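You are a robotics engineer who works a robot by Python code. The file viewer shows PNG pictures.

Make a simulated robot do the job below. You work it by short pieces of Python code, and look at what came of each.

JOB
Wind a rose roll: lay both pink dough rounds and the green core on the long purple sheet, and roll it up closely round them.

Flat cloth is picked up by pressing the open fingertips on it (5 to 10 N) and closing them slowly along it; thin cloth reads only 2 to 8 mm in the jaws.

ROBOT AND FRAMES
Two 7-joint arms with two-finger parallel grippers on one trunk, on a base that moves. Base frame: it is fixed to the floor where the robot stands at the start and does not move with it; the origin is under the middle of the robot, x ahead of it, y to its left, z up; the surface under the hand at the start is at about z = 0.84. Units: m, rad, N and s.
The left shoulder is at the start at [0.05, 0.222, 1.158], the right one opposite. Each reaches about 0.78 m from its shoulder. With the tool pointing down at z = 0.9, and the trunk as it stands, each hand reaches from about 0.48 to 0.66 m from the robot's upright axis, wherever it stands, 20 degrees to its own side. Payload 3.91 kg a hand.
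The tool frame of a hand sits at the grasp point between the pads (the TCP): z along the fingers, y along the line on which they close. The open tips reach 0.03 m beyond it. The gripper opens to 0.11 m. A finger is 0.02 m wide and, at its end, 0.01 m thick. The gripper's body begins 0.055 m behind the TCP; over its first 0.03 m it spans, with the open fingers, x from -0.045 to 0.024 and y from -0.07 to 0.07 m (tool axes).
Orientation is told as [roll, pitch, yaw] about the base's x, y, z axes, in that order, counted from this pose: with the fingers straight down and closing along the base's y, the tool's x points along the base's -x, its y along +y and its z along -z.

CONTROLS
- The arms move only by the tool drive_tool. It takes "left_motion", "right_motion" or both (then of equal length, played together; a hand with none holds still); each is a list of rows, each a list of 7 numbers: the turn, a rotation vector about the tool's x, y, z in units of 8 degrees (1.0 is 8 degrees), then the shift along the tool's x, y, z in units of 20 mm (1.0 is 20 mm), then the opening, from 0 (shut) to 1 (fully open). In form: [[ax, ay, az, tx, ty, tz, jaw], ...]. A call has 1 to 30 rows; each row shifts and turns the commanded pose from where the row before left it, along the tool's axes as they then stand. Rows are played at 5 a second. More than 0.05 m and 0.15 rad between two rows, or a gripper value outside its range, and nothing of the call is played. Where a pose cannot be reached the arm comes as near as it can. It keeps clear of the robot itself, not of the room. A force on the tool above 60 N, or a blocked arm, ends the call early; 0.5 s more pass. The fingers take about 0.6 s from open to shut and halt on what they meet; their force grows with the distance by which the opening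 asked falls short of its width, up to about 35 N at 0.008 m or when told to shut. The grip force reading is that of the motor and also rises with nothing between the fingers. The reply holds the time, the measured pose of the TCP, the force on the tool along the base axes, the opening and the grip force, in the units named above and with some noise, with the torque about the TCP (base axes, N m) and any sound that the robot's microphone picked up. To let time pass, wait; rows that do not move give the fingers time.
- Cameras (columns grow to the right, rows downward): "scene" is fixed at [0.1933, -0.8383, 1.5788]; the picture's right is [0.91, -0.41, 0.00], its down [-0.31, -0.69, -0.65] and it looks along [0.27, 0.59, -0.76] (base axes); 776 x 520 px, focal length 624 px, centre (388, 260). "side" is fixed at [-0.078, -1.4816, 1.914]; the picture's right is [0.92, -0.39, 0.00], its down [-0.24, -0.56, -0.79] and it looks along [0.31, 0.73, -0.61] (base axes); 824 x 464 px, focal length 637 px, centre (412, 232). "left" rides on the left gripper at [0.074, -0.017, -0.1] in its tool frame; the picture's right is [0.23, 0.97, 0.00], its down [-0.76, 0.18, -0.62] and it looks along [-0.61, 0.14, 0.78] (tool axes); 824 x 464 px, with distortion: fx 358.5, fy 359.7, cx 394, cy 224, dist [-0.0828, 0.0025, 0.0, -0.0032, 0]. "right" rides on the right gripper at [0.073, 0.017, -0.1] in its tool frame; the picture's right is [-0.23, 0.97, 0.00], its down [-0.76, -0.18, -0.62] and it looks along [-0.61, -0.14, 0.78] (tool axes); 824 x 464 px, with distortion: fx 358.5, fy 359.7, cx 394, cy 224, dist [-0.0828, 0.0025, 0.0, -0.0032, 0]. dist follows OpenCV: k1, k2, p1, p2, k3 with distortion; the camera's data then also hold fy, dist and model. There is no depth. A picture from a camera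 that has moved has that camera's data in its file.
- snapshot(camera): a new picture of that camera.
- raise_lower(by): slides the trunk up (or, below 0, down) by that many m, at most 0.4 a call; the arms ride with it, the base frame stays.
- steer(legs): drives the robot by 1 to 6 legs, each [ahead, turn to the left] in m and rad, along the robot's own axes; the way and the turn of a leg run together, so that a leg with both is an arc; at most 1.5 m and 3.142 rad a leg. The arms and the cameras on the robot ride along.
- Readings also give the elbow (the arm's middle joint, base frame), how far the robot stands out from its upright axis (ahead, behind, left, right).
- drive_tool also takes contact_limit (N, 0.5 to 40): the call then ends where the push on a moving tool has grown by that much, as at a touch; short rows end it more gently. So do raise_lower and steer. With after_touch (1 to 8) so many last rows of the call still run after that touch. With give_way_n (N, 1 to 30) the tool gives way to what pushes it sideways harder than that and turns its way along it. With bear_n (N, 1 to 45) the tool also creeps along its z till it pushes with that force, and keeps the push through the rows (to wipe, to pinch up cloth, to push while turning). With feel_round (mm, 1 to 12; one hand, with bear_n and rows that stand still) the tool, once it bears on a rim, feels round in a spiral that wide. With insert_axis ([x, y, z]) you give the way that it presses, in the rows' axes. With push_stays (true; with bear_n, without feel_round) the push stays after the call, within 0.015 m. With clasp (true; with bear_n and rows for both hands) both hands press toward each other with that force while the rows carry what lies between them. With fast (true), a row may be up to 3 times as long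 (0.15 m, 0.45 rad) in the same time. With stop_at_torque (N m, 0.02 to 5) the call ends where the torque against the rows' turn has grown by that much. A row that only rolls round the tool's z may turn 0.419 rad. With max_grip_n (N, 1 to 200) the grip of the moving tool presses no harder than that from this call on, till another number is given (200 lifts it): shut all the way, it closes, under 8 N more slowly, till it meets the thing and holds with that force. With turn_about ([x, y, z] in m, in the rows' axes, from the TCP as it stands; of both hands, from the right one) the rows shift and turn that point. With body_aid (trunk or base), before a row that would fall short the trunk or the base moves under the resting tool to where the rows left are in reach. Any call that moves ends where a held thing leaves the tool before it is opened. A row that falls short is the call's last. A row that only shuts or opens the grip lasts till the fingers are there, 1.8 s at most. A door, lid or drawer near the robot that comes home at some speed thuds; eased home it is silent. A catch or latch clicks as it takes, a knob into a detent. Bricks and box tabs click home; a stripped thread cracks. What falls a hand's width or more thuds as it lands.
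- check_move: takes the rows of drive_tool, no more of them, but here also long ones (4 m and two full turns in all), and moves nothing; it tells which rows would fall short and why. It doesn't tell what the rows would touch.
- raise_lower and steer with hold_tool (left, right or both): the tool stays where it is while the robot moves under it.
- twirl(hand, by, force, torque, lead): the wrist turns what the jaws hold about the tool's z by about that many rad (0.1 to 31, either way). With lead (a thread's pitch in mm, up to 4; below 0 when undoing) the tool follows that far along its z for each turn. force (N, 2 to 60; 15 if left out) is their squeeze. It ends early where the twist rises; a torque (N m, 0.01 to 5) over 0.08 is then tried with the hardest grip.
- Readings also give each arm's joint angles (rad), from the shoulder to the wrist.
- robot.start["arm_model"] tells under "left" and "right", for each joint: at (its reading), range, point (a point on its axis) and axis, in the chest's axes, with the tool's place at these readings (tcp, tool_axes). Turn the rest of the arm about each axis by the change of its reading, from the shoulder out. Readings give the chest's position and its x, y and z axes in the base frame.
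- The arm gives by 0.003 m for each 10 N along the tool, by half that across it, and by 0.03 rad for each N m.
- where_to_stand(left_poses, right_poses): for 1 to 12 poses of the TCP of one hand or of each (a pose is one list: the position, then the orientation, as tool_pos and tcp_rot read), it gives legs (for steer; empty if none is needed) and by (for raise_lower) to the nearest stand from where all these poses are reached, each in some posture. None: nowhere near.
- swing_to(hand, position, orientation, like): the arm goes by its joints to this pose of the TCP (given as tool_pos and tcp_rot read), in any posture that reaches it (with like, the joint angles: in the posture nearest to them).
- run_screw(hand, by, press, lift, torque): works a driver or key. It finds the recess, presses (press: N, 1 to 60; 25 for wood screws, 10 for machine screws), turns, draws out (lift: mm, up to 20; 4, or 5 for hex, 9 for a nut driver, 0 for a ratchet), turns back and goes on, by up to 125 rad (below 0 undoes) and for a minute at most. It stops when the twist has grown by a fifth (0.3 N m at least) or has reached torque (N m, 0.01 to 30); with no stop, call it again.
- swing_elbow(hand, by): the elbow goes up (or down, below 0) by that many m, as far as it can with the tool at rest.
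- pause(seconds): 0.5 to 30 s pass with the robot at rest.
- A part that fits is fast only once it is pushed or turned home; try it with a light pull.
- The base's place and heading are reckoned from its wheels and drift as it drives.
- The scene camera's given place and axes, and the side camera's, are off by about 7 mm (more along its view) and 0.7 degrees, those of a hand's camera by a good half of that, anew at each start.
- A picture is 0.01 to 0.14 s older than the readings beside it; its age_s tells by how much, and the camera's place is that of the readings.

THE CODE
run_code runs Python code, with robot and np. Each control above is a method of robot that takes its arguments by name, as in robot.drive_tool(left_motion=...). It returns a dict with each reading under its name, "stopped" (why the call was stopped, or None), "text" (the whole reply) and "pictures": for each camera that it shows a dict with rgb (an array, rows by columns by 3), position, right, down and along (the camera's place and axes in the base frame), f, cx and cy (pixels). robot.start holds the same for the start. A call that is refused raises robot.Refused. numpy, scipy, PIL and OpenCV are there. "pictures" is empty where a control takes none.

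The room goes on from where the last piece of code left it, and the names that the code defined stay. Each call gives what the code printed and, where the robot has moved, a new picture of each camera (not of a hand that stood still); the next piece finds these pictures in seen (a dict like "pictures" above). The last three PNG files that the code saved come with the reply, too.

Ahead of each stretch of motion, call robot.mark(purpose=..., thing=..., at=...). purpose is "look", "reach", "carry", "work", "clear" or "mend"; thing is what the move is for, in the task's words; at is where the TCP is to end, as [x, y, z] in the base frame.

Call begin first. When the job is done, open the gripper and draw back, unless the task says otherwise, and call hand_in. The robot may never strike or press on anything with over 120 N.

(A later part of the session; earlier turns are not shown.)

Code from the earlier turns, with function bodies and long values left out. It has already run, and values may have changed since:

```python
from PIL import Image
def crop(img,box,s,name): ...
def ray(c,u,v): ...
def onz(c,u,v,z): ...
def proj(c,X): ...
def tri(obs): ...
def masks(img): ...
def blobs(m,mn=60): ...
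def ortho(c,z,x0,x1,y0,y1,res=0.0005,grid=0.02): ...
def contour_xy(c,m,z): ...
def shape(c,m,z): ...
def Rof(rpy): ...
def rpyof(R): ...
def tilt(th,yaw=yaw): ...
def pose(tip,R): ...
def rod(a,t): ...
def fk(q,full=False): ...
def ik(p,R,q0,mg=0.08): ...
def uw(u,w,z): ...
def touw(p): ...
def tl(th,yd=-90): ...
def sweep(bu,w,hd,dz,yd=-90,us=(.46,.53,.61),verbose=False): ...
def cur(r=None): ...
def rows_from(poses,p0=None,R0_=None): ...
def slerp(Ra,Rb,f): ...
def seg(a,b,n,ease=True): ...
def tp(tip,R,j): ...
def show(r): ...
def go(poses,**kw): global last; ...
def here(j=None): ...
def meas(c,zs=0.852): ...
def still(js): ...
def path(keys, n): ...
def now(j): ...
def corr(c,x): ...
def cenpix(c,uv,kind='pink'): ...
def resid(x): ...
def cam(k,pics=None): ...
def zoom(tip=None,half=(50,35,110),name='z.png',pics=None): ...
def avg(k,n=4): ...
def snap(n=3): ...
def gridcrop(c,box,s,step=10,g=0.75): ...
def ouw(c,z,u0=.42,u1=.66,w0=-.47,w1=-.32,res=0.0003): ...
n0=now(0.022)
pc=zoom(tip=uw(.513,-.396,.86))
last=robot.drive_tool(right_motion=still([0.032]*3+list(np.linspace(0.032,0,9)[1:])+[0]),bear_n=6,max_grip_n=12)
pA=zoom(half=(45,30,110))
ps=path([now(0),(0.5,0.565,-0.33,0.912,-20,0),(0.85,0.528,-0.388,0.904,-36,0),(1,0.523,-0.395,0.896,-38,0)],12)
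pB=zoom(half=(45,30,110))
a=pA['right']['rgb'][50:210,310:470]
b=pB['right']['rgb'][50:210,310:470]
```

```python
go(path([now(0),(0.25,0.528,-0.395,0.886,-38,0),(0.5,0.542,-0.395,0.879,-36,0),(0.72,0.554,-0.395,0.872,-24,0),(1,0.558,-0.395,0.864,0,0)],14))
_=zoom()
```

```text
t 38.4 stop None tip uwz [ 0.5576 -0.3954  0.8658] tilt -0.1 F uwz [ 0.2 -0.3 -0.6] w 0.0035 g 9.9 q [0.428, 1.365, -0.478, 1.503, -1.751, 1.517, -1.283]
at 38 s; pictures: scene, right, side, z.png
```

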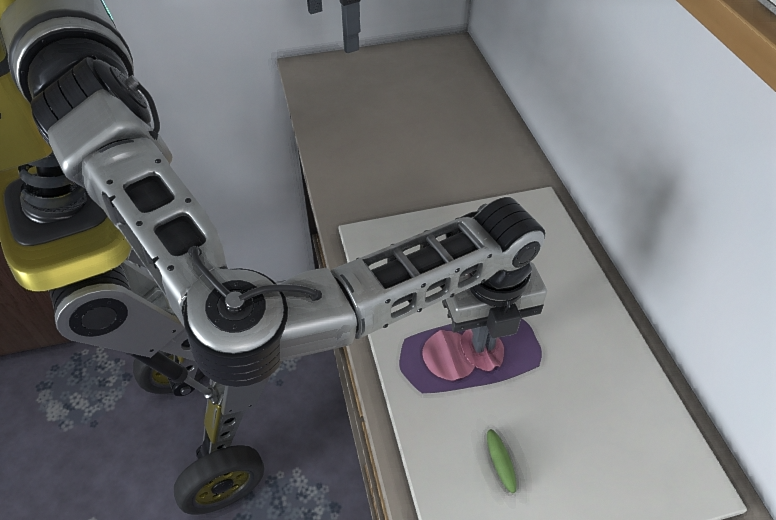

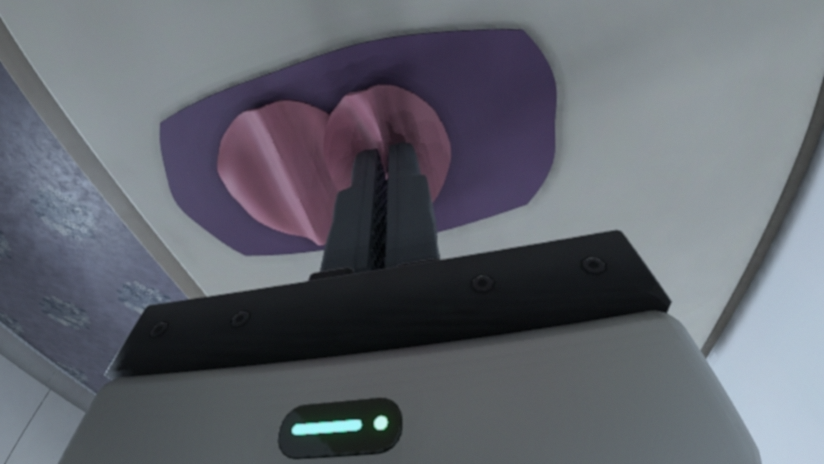

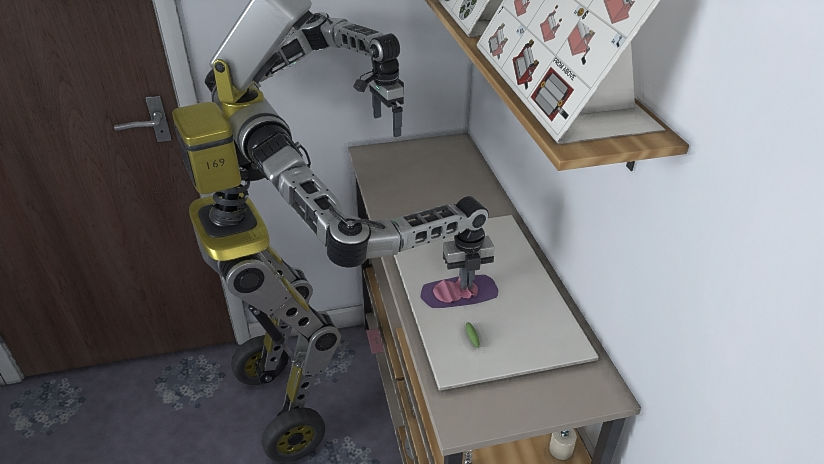

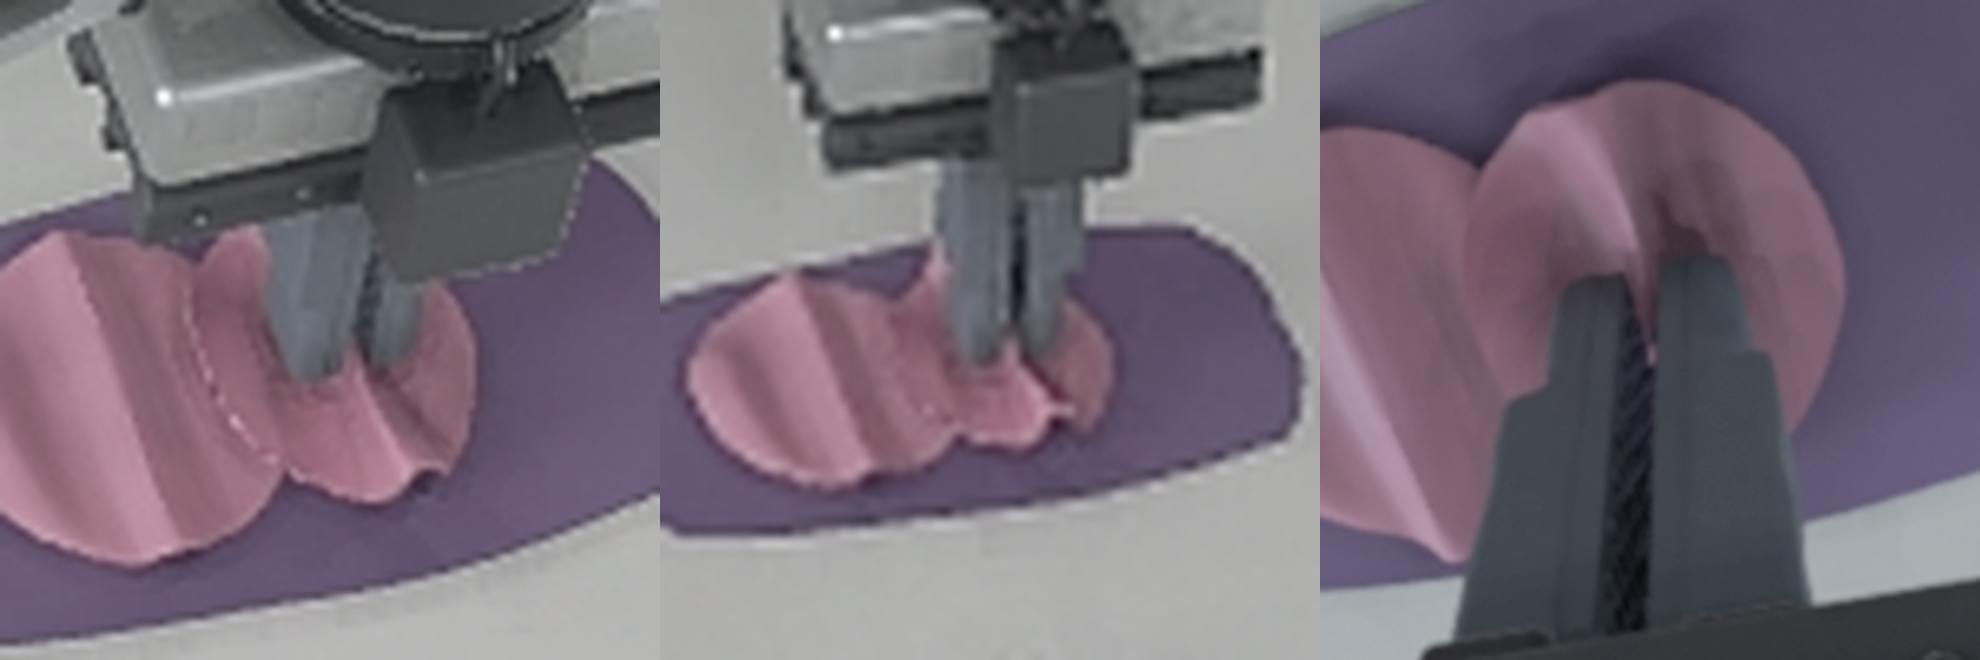

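```python
robot.mark(purpose='clear',thing='far pink dough round',at=list(map(float,uw(0.558,-0.397,0.92))))
n0=now(0.0035)
go(path([n0,(0.3,n0[1],n0[2],0.8625,0,0.006),(1,n0[1],n0[2],0.8615,0,0.024)],5))
robot.mark(purpose='reach',thing='green core',at=list(map(float,uw(0.5277,-0.5445,0.886))))
n0=now(0.024)
go(path([n0,(0.25,n0[1],n0[2]-0.003,0.890,0,0.028),(0.6,0.541,-0.48,0.902,0,0.04),(1,0.5277,-0.5445,0.885,0,0.042)],12))
pc=zoom(tip=uw(.53,-.47,.86),half=(100,60,150))
meas(cam('right',pc),0.853);meas(cam('scene',pc),0.853)
Image.fromarray(ouw(cam('scene',pc),0.858)).save('o.png')
```

```text
t 39.4 stop None tip uwz [ 0.5583 -0.396   0.8621] tilt 0.1 F uwz [ 0.2 -0.2  0. ] w 0.0241 g 0.1 q [0.429, 1.358, -0.485, 1.501, -1.763, 1.515, -1.281]
t 42.4 stop None tip uwz [ 0.5278 -0.5436  0.8819] tilt -0.3 F uwz [ 0.4 -0.4  0.7] w 0.0417 g 0.0 q [0.291, 1.6, -0.546, 1.157, -1.435, 1.344, -1.754]
green [ 0.5278 -0.5459  0.861 ] {'c': array([ 0.4283, -0.627 ]), 'ang': np.float64(79.3), 'l': array([-0.0373,  0.0387]), 'w': array([-0.0086,  0.0094])}
purple [ 0.4798 -0.4325  0.853 ] {'c': array([ 0.4001, -0.5072]), 'ang': np.float64(-24.3), 'l': array([-0.0244,  0.0392]), 'w': array([-0.0058,  0.0054])}
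green [ 0.5284 -0.5522  0.861 ] {'c': array([ 0.4278, -0.6333]), 'ang': np.float64(78.5), 'l': array([-0.0298,  0.0261]), 'w': array([-0.0094,  0.0098])}
at 42 s; pictures: scene, right, side, z.png, o.png
```

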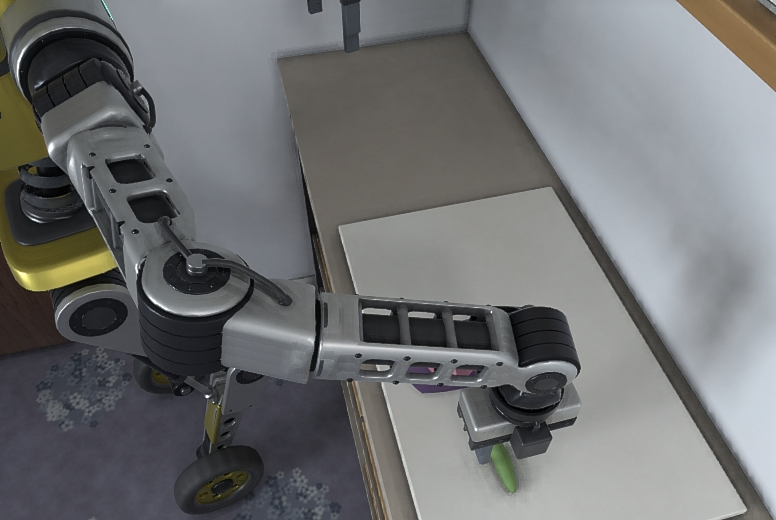

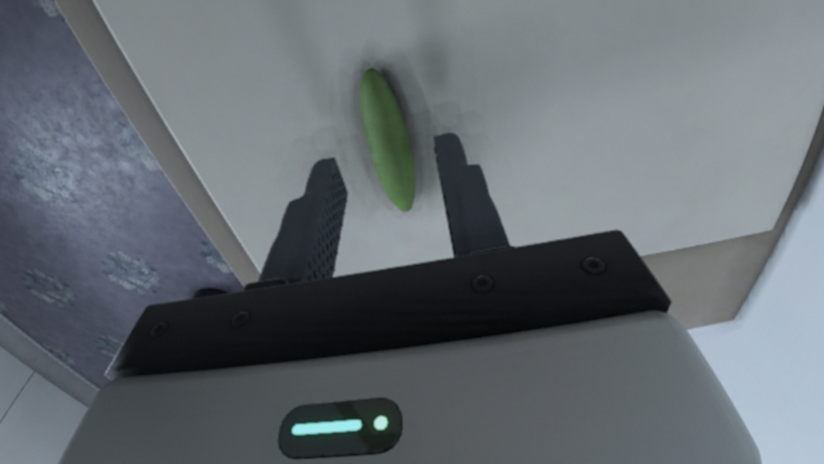

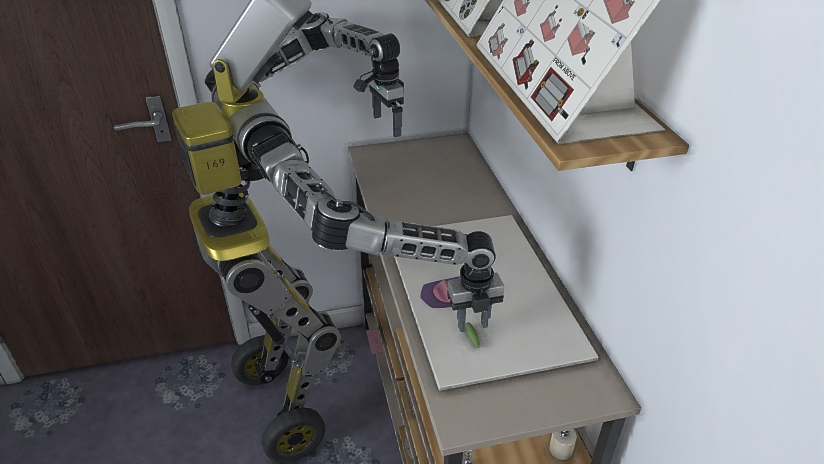

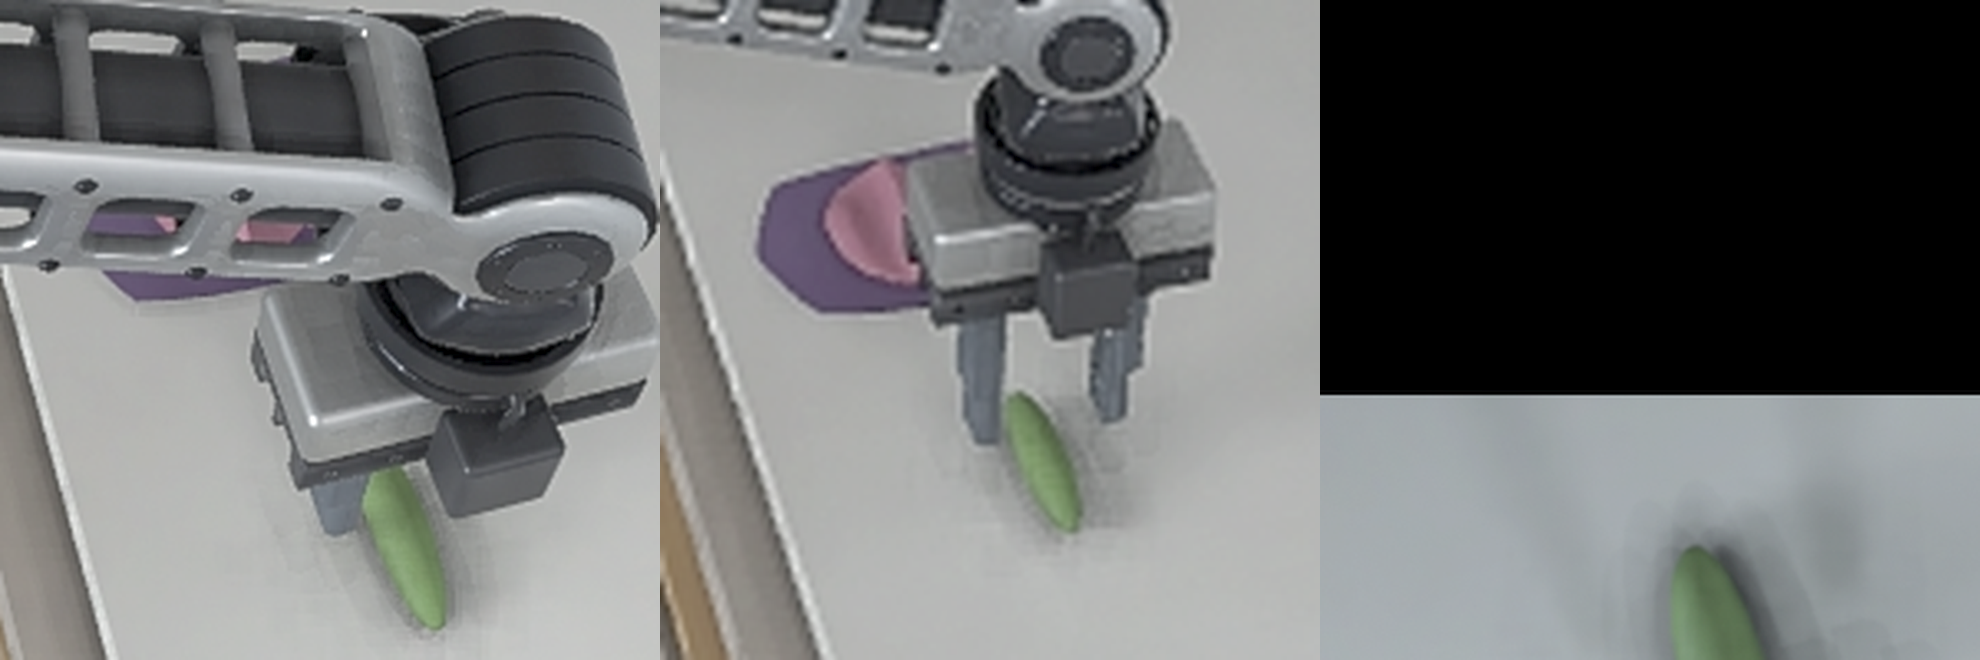

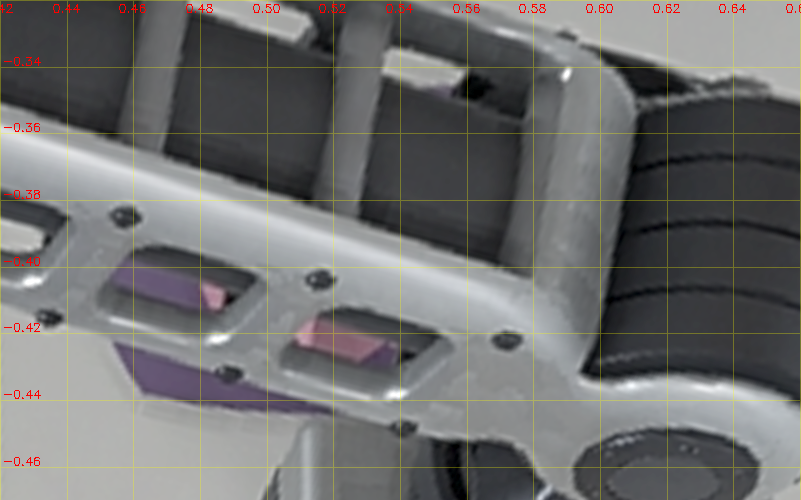

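```python
go(path([now(0.042),(0.6,0.5278,-0.545,0.858,0,0.034),(0.75,0.5278,-0.545,0.8565,0,0.028),(1,0.5278,-0.545,0.8565,0,0.0)],7)+[tp(uw(0.5278,-0.545,0.8565),tl(0),0)]*2,max_grip_n=8)
print(last['right_width'])
if 0.012<last['right_width']<0.022:
    robot.mark(purpose='carry',thing='green core',at=list(map(float,uw(0.575,-0.395,0.895))))
    go(path([now(0),(0.25,0.529,-0.540,0.885,0,0),(0.6,0.553,-0.465,0.90,0,0),(1,0.575,-0.395,0.885,0,0)],12))
pc=zoom()
Image.fromarray(np.hstack([ouw(cam(k,pc),0.86) for k in ('scene','right')])).save('o.png')
```

```text
t 45.9 stop None tip uwz [ 0.5277 -0.545   0.8584] tilt 0.2 F uwz [ 0.9 -0.   1.2] w 0.0083 g 6.3 q [0.291, 1.536, -0.543, 1.114, -1.489, 1.335, -1.768]
0.0083
at 46 s; pictures: scene, right, side, z.png, o.png
```

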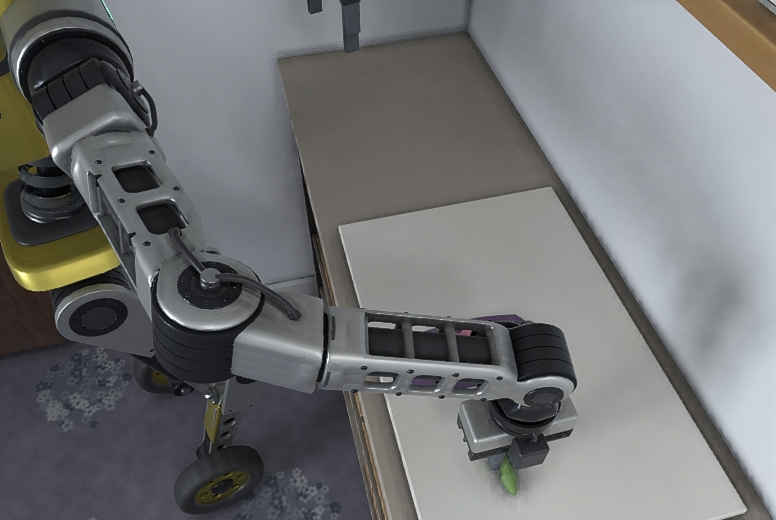

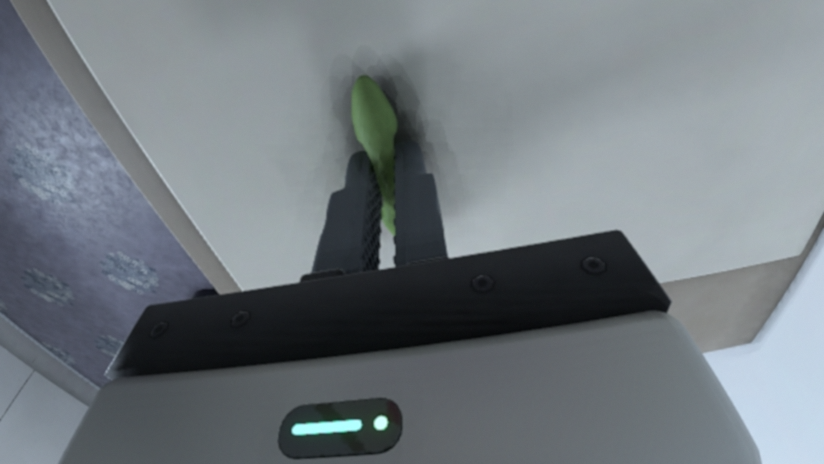

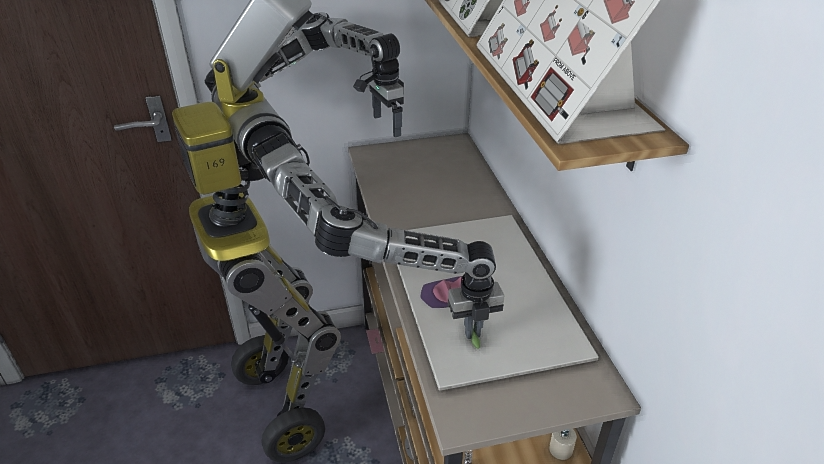

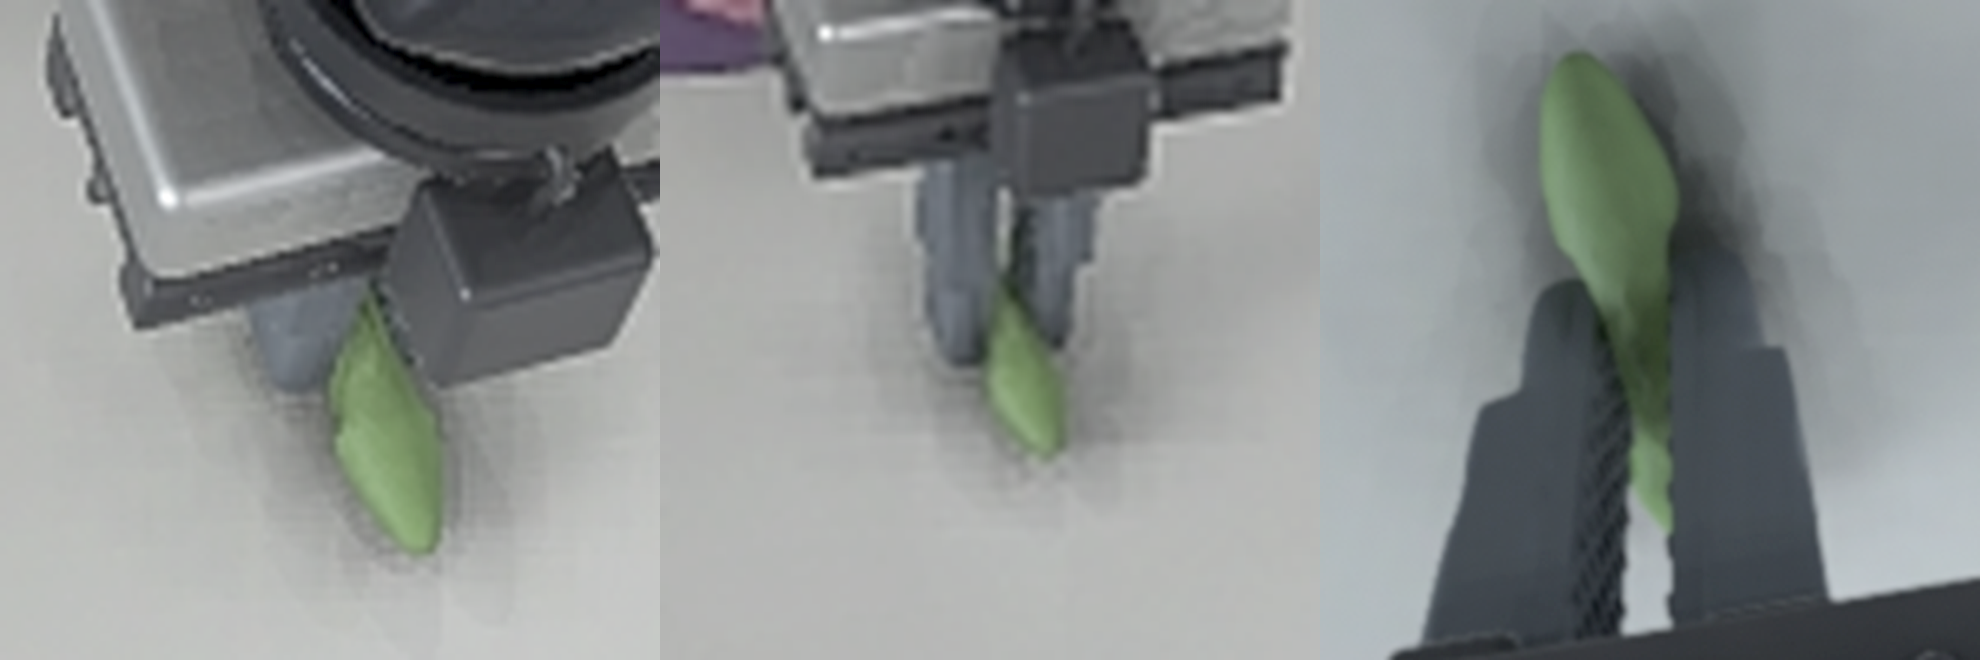

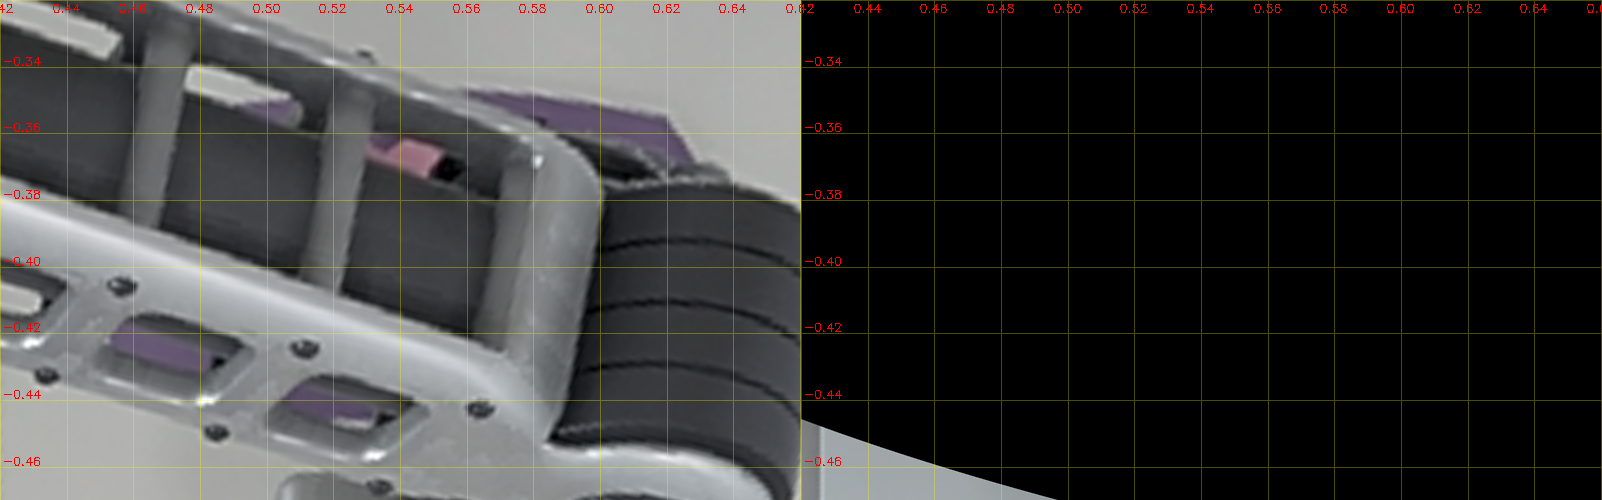

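```python
robot.mark(purpose='mend',thing='green core',at=list(map(float,cur()[0])))
last=robot.drive_tool(right_motion=still([0.013]*4),max_grip_n=3);show(last)
pc=zoom(half=(35,25,90))
```

```text
t 47.1 stop None tip uwz [ 0.5267 -0.544   0.8575] tilt 0.2 F uwz [-0.3  0.9 -0.2] w 0.0127 g 0.8 q [0.29, 1.534, -0.545, 1.112, -1.489, 1.332, -1.768]
at 47 s; pictures: scene, right, side, z.png
```

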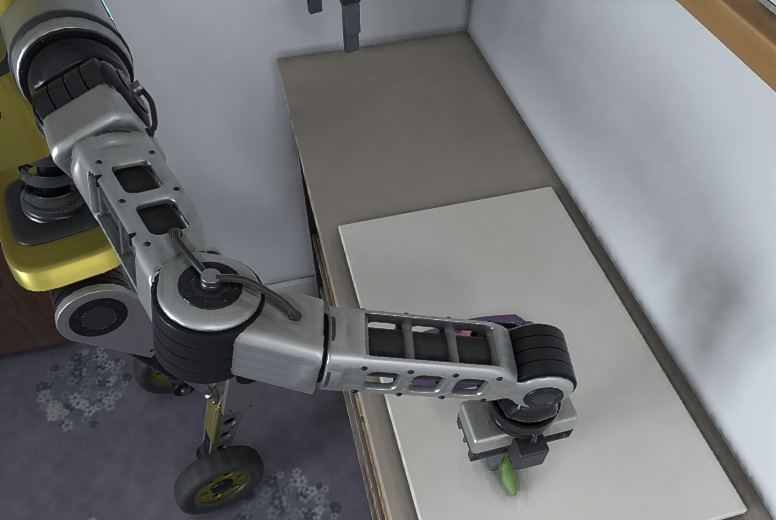

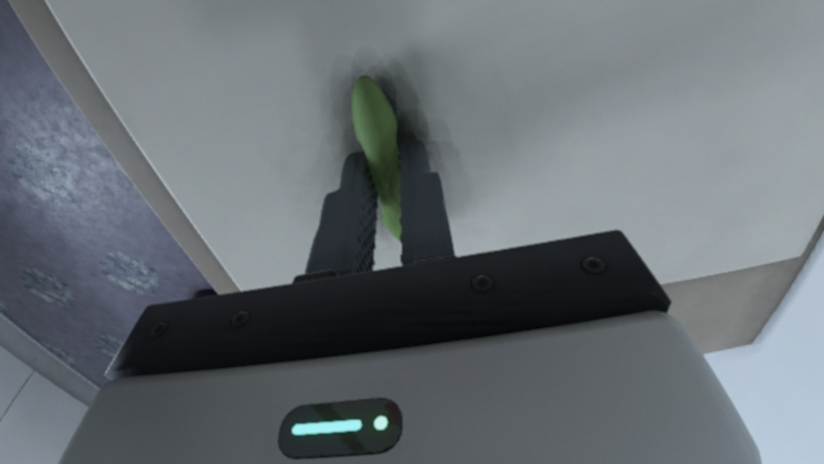

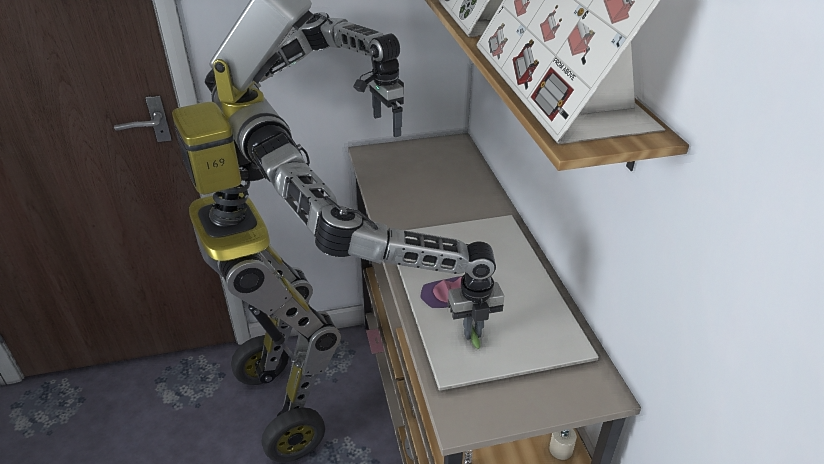

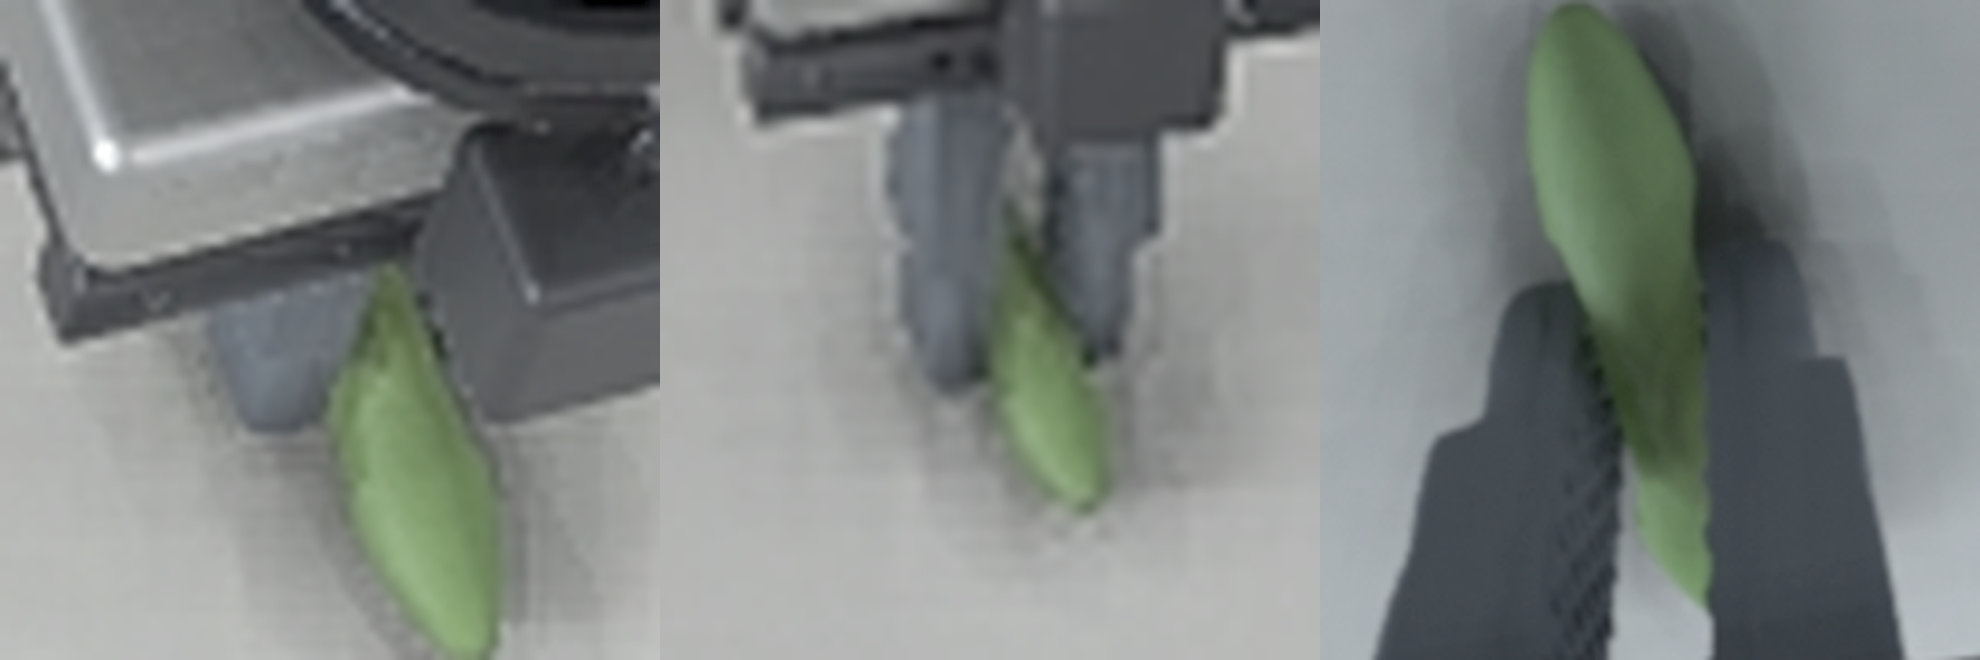

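```python
last=robot.drive_tool(right_motion=still([0.0095]*3),max_grip_n=3);show(last)
robot.mark(purpose='carry',thing='green core',at=list(map(float,uw(0.575,-0.395,0.895))))
j=0.0095
go(path([now(j),(0.25,0.529,-0.540,0.882,0,j),(0.6,0.553,-0.465,0.895,0,j),(1,0.575,-0.395,0.884,0,j)],13))
pc=zoom()
Image.fromarray(np.hstack([ouw(cam(k,pc),0.86) for k in ('scene','right')])).save('o.png')
```

```text
t 48.6 stop None tip uwz [ 0.5267 -0.5439  0.858 ] tilt 0.2 F uwz [0.1 0.  0.6] w 0.009 g 2.5 q [0.29, 1.536, -0.545, 1.114, -1.487, 1.333, -1.766]
t 51.7 stop None tip uwz [ 0.5754 -0.3958  0.8821] tilt -0.2 F uwz [ 0.4 -1.1  0.7] w 0.0093 g 1.8 q [0.543, 1.302, -0.478, 1.44, -1.812, 1.616, -1.318]
at 52 s; pictures: scene, right, side, z.png, o.png
```

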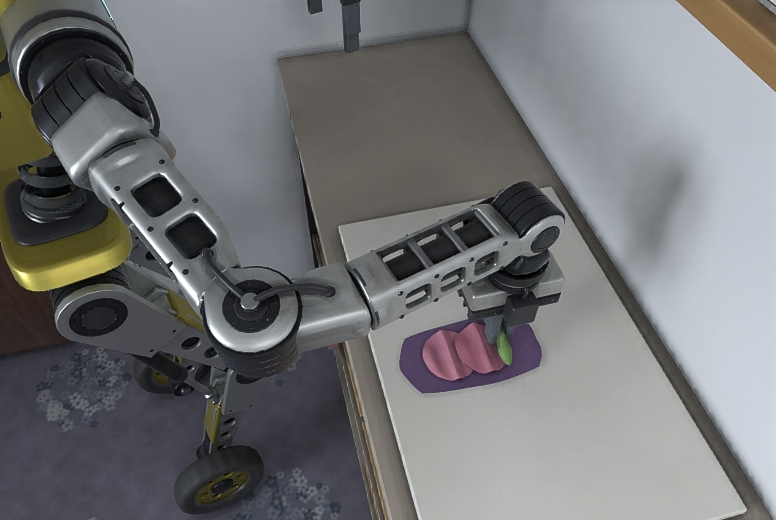

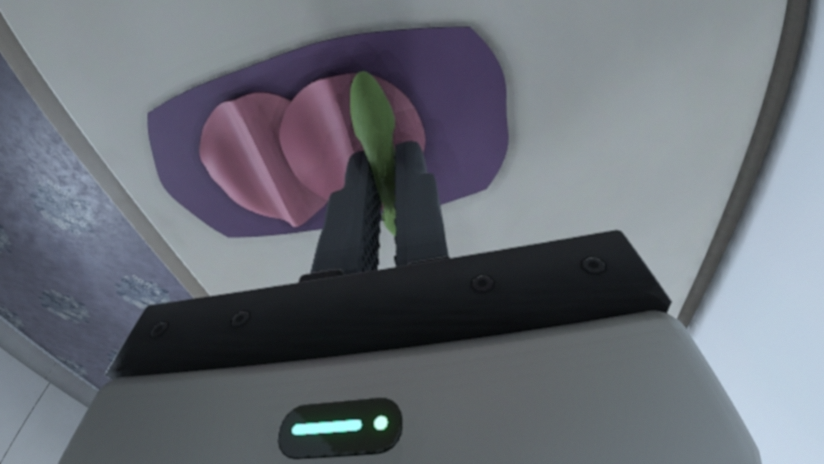

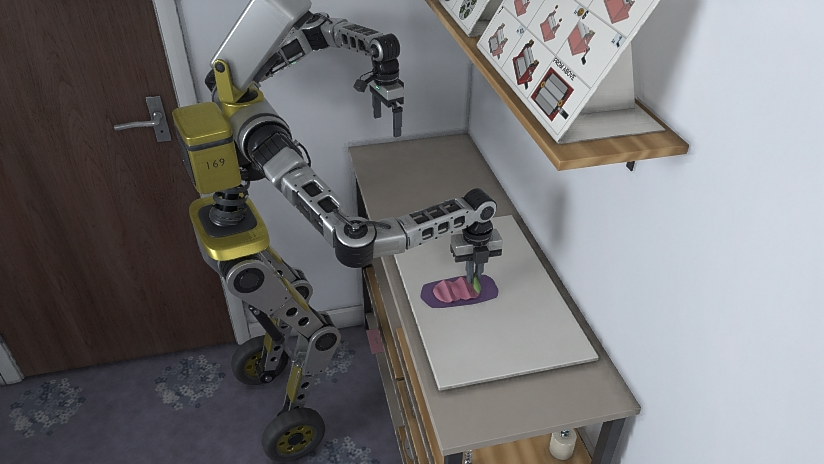

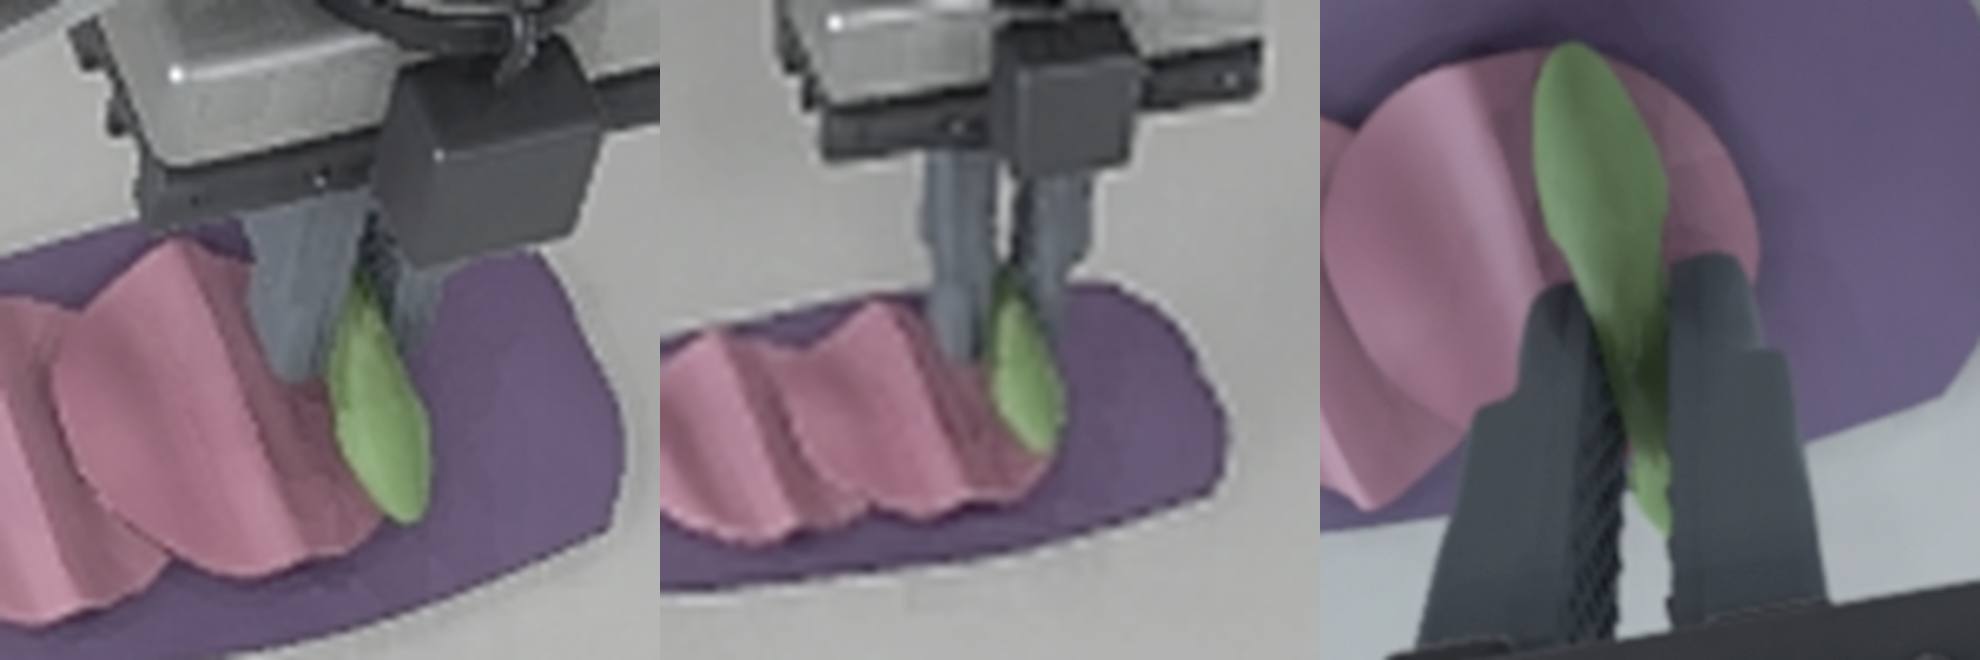

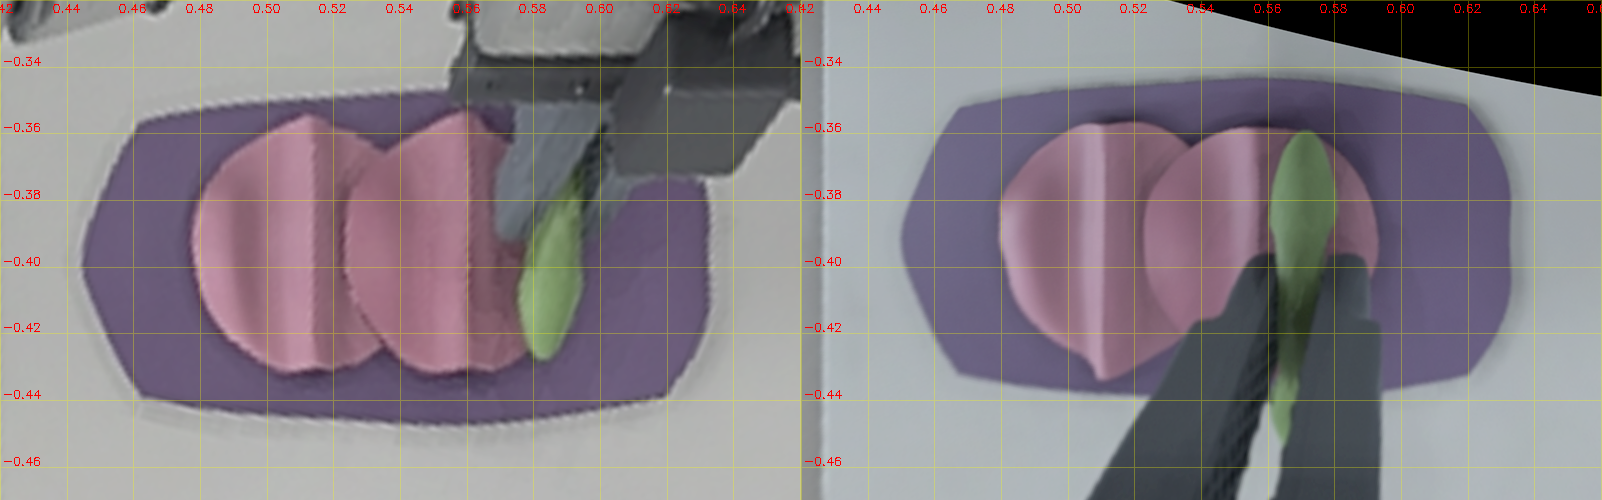

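```python
import time
go(path([now(j),(1,0.5705,-0.395,0.8665,0,j)],5))
robot.mark(purpose='clear',thing='green core',at=list(map(float,uw(0.585,-0.395,0.925))))
n0=now(j)
go(path([n0,(0.4,n0[1],n0[2],n0[3]+0.001,0,0.024),(0.75,n0[1]+0.002,n0[2],0.886,0,0.026),(1,0.588,-0.395,0.897,0,0.024)],9))
pc=zoom(tip=uw(.585,-.395,.865))
Image.fromarray(np.hstack([ouw(cam(k,pc),0.856) for k in ('scene','right')])).save('o.png')
```

```text
t 53.0 stop None tip uwz [ 0.5702 -0.3964  0.8674] tilt 0.3 F uwz [-0.7 -0.2 -0.6] w 0.0092 g 0.9 q [0.501, 1.307, -0.487, 1.447, -1.801, 1.574, -1.312]
t 55.4 stop None tip uwz [ 0.5888 -0.3921  0.8972] tilt -0.1 F uwz [-0.4  0.4  0.5] w 0.025 g 0.0 q [0.642, 1.25, -0.492, 1.388, -1.857, 1.689, -1.335]
at 55 s; pictures: scene, right, side, z.png, o.png
```

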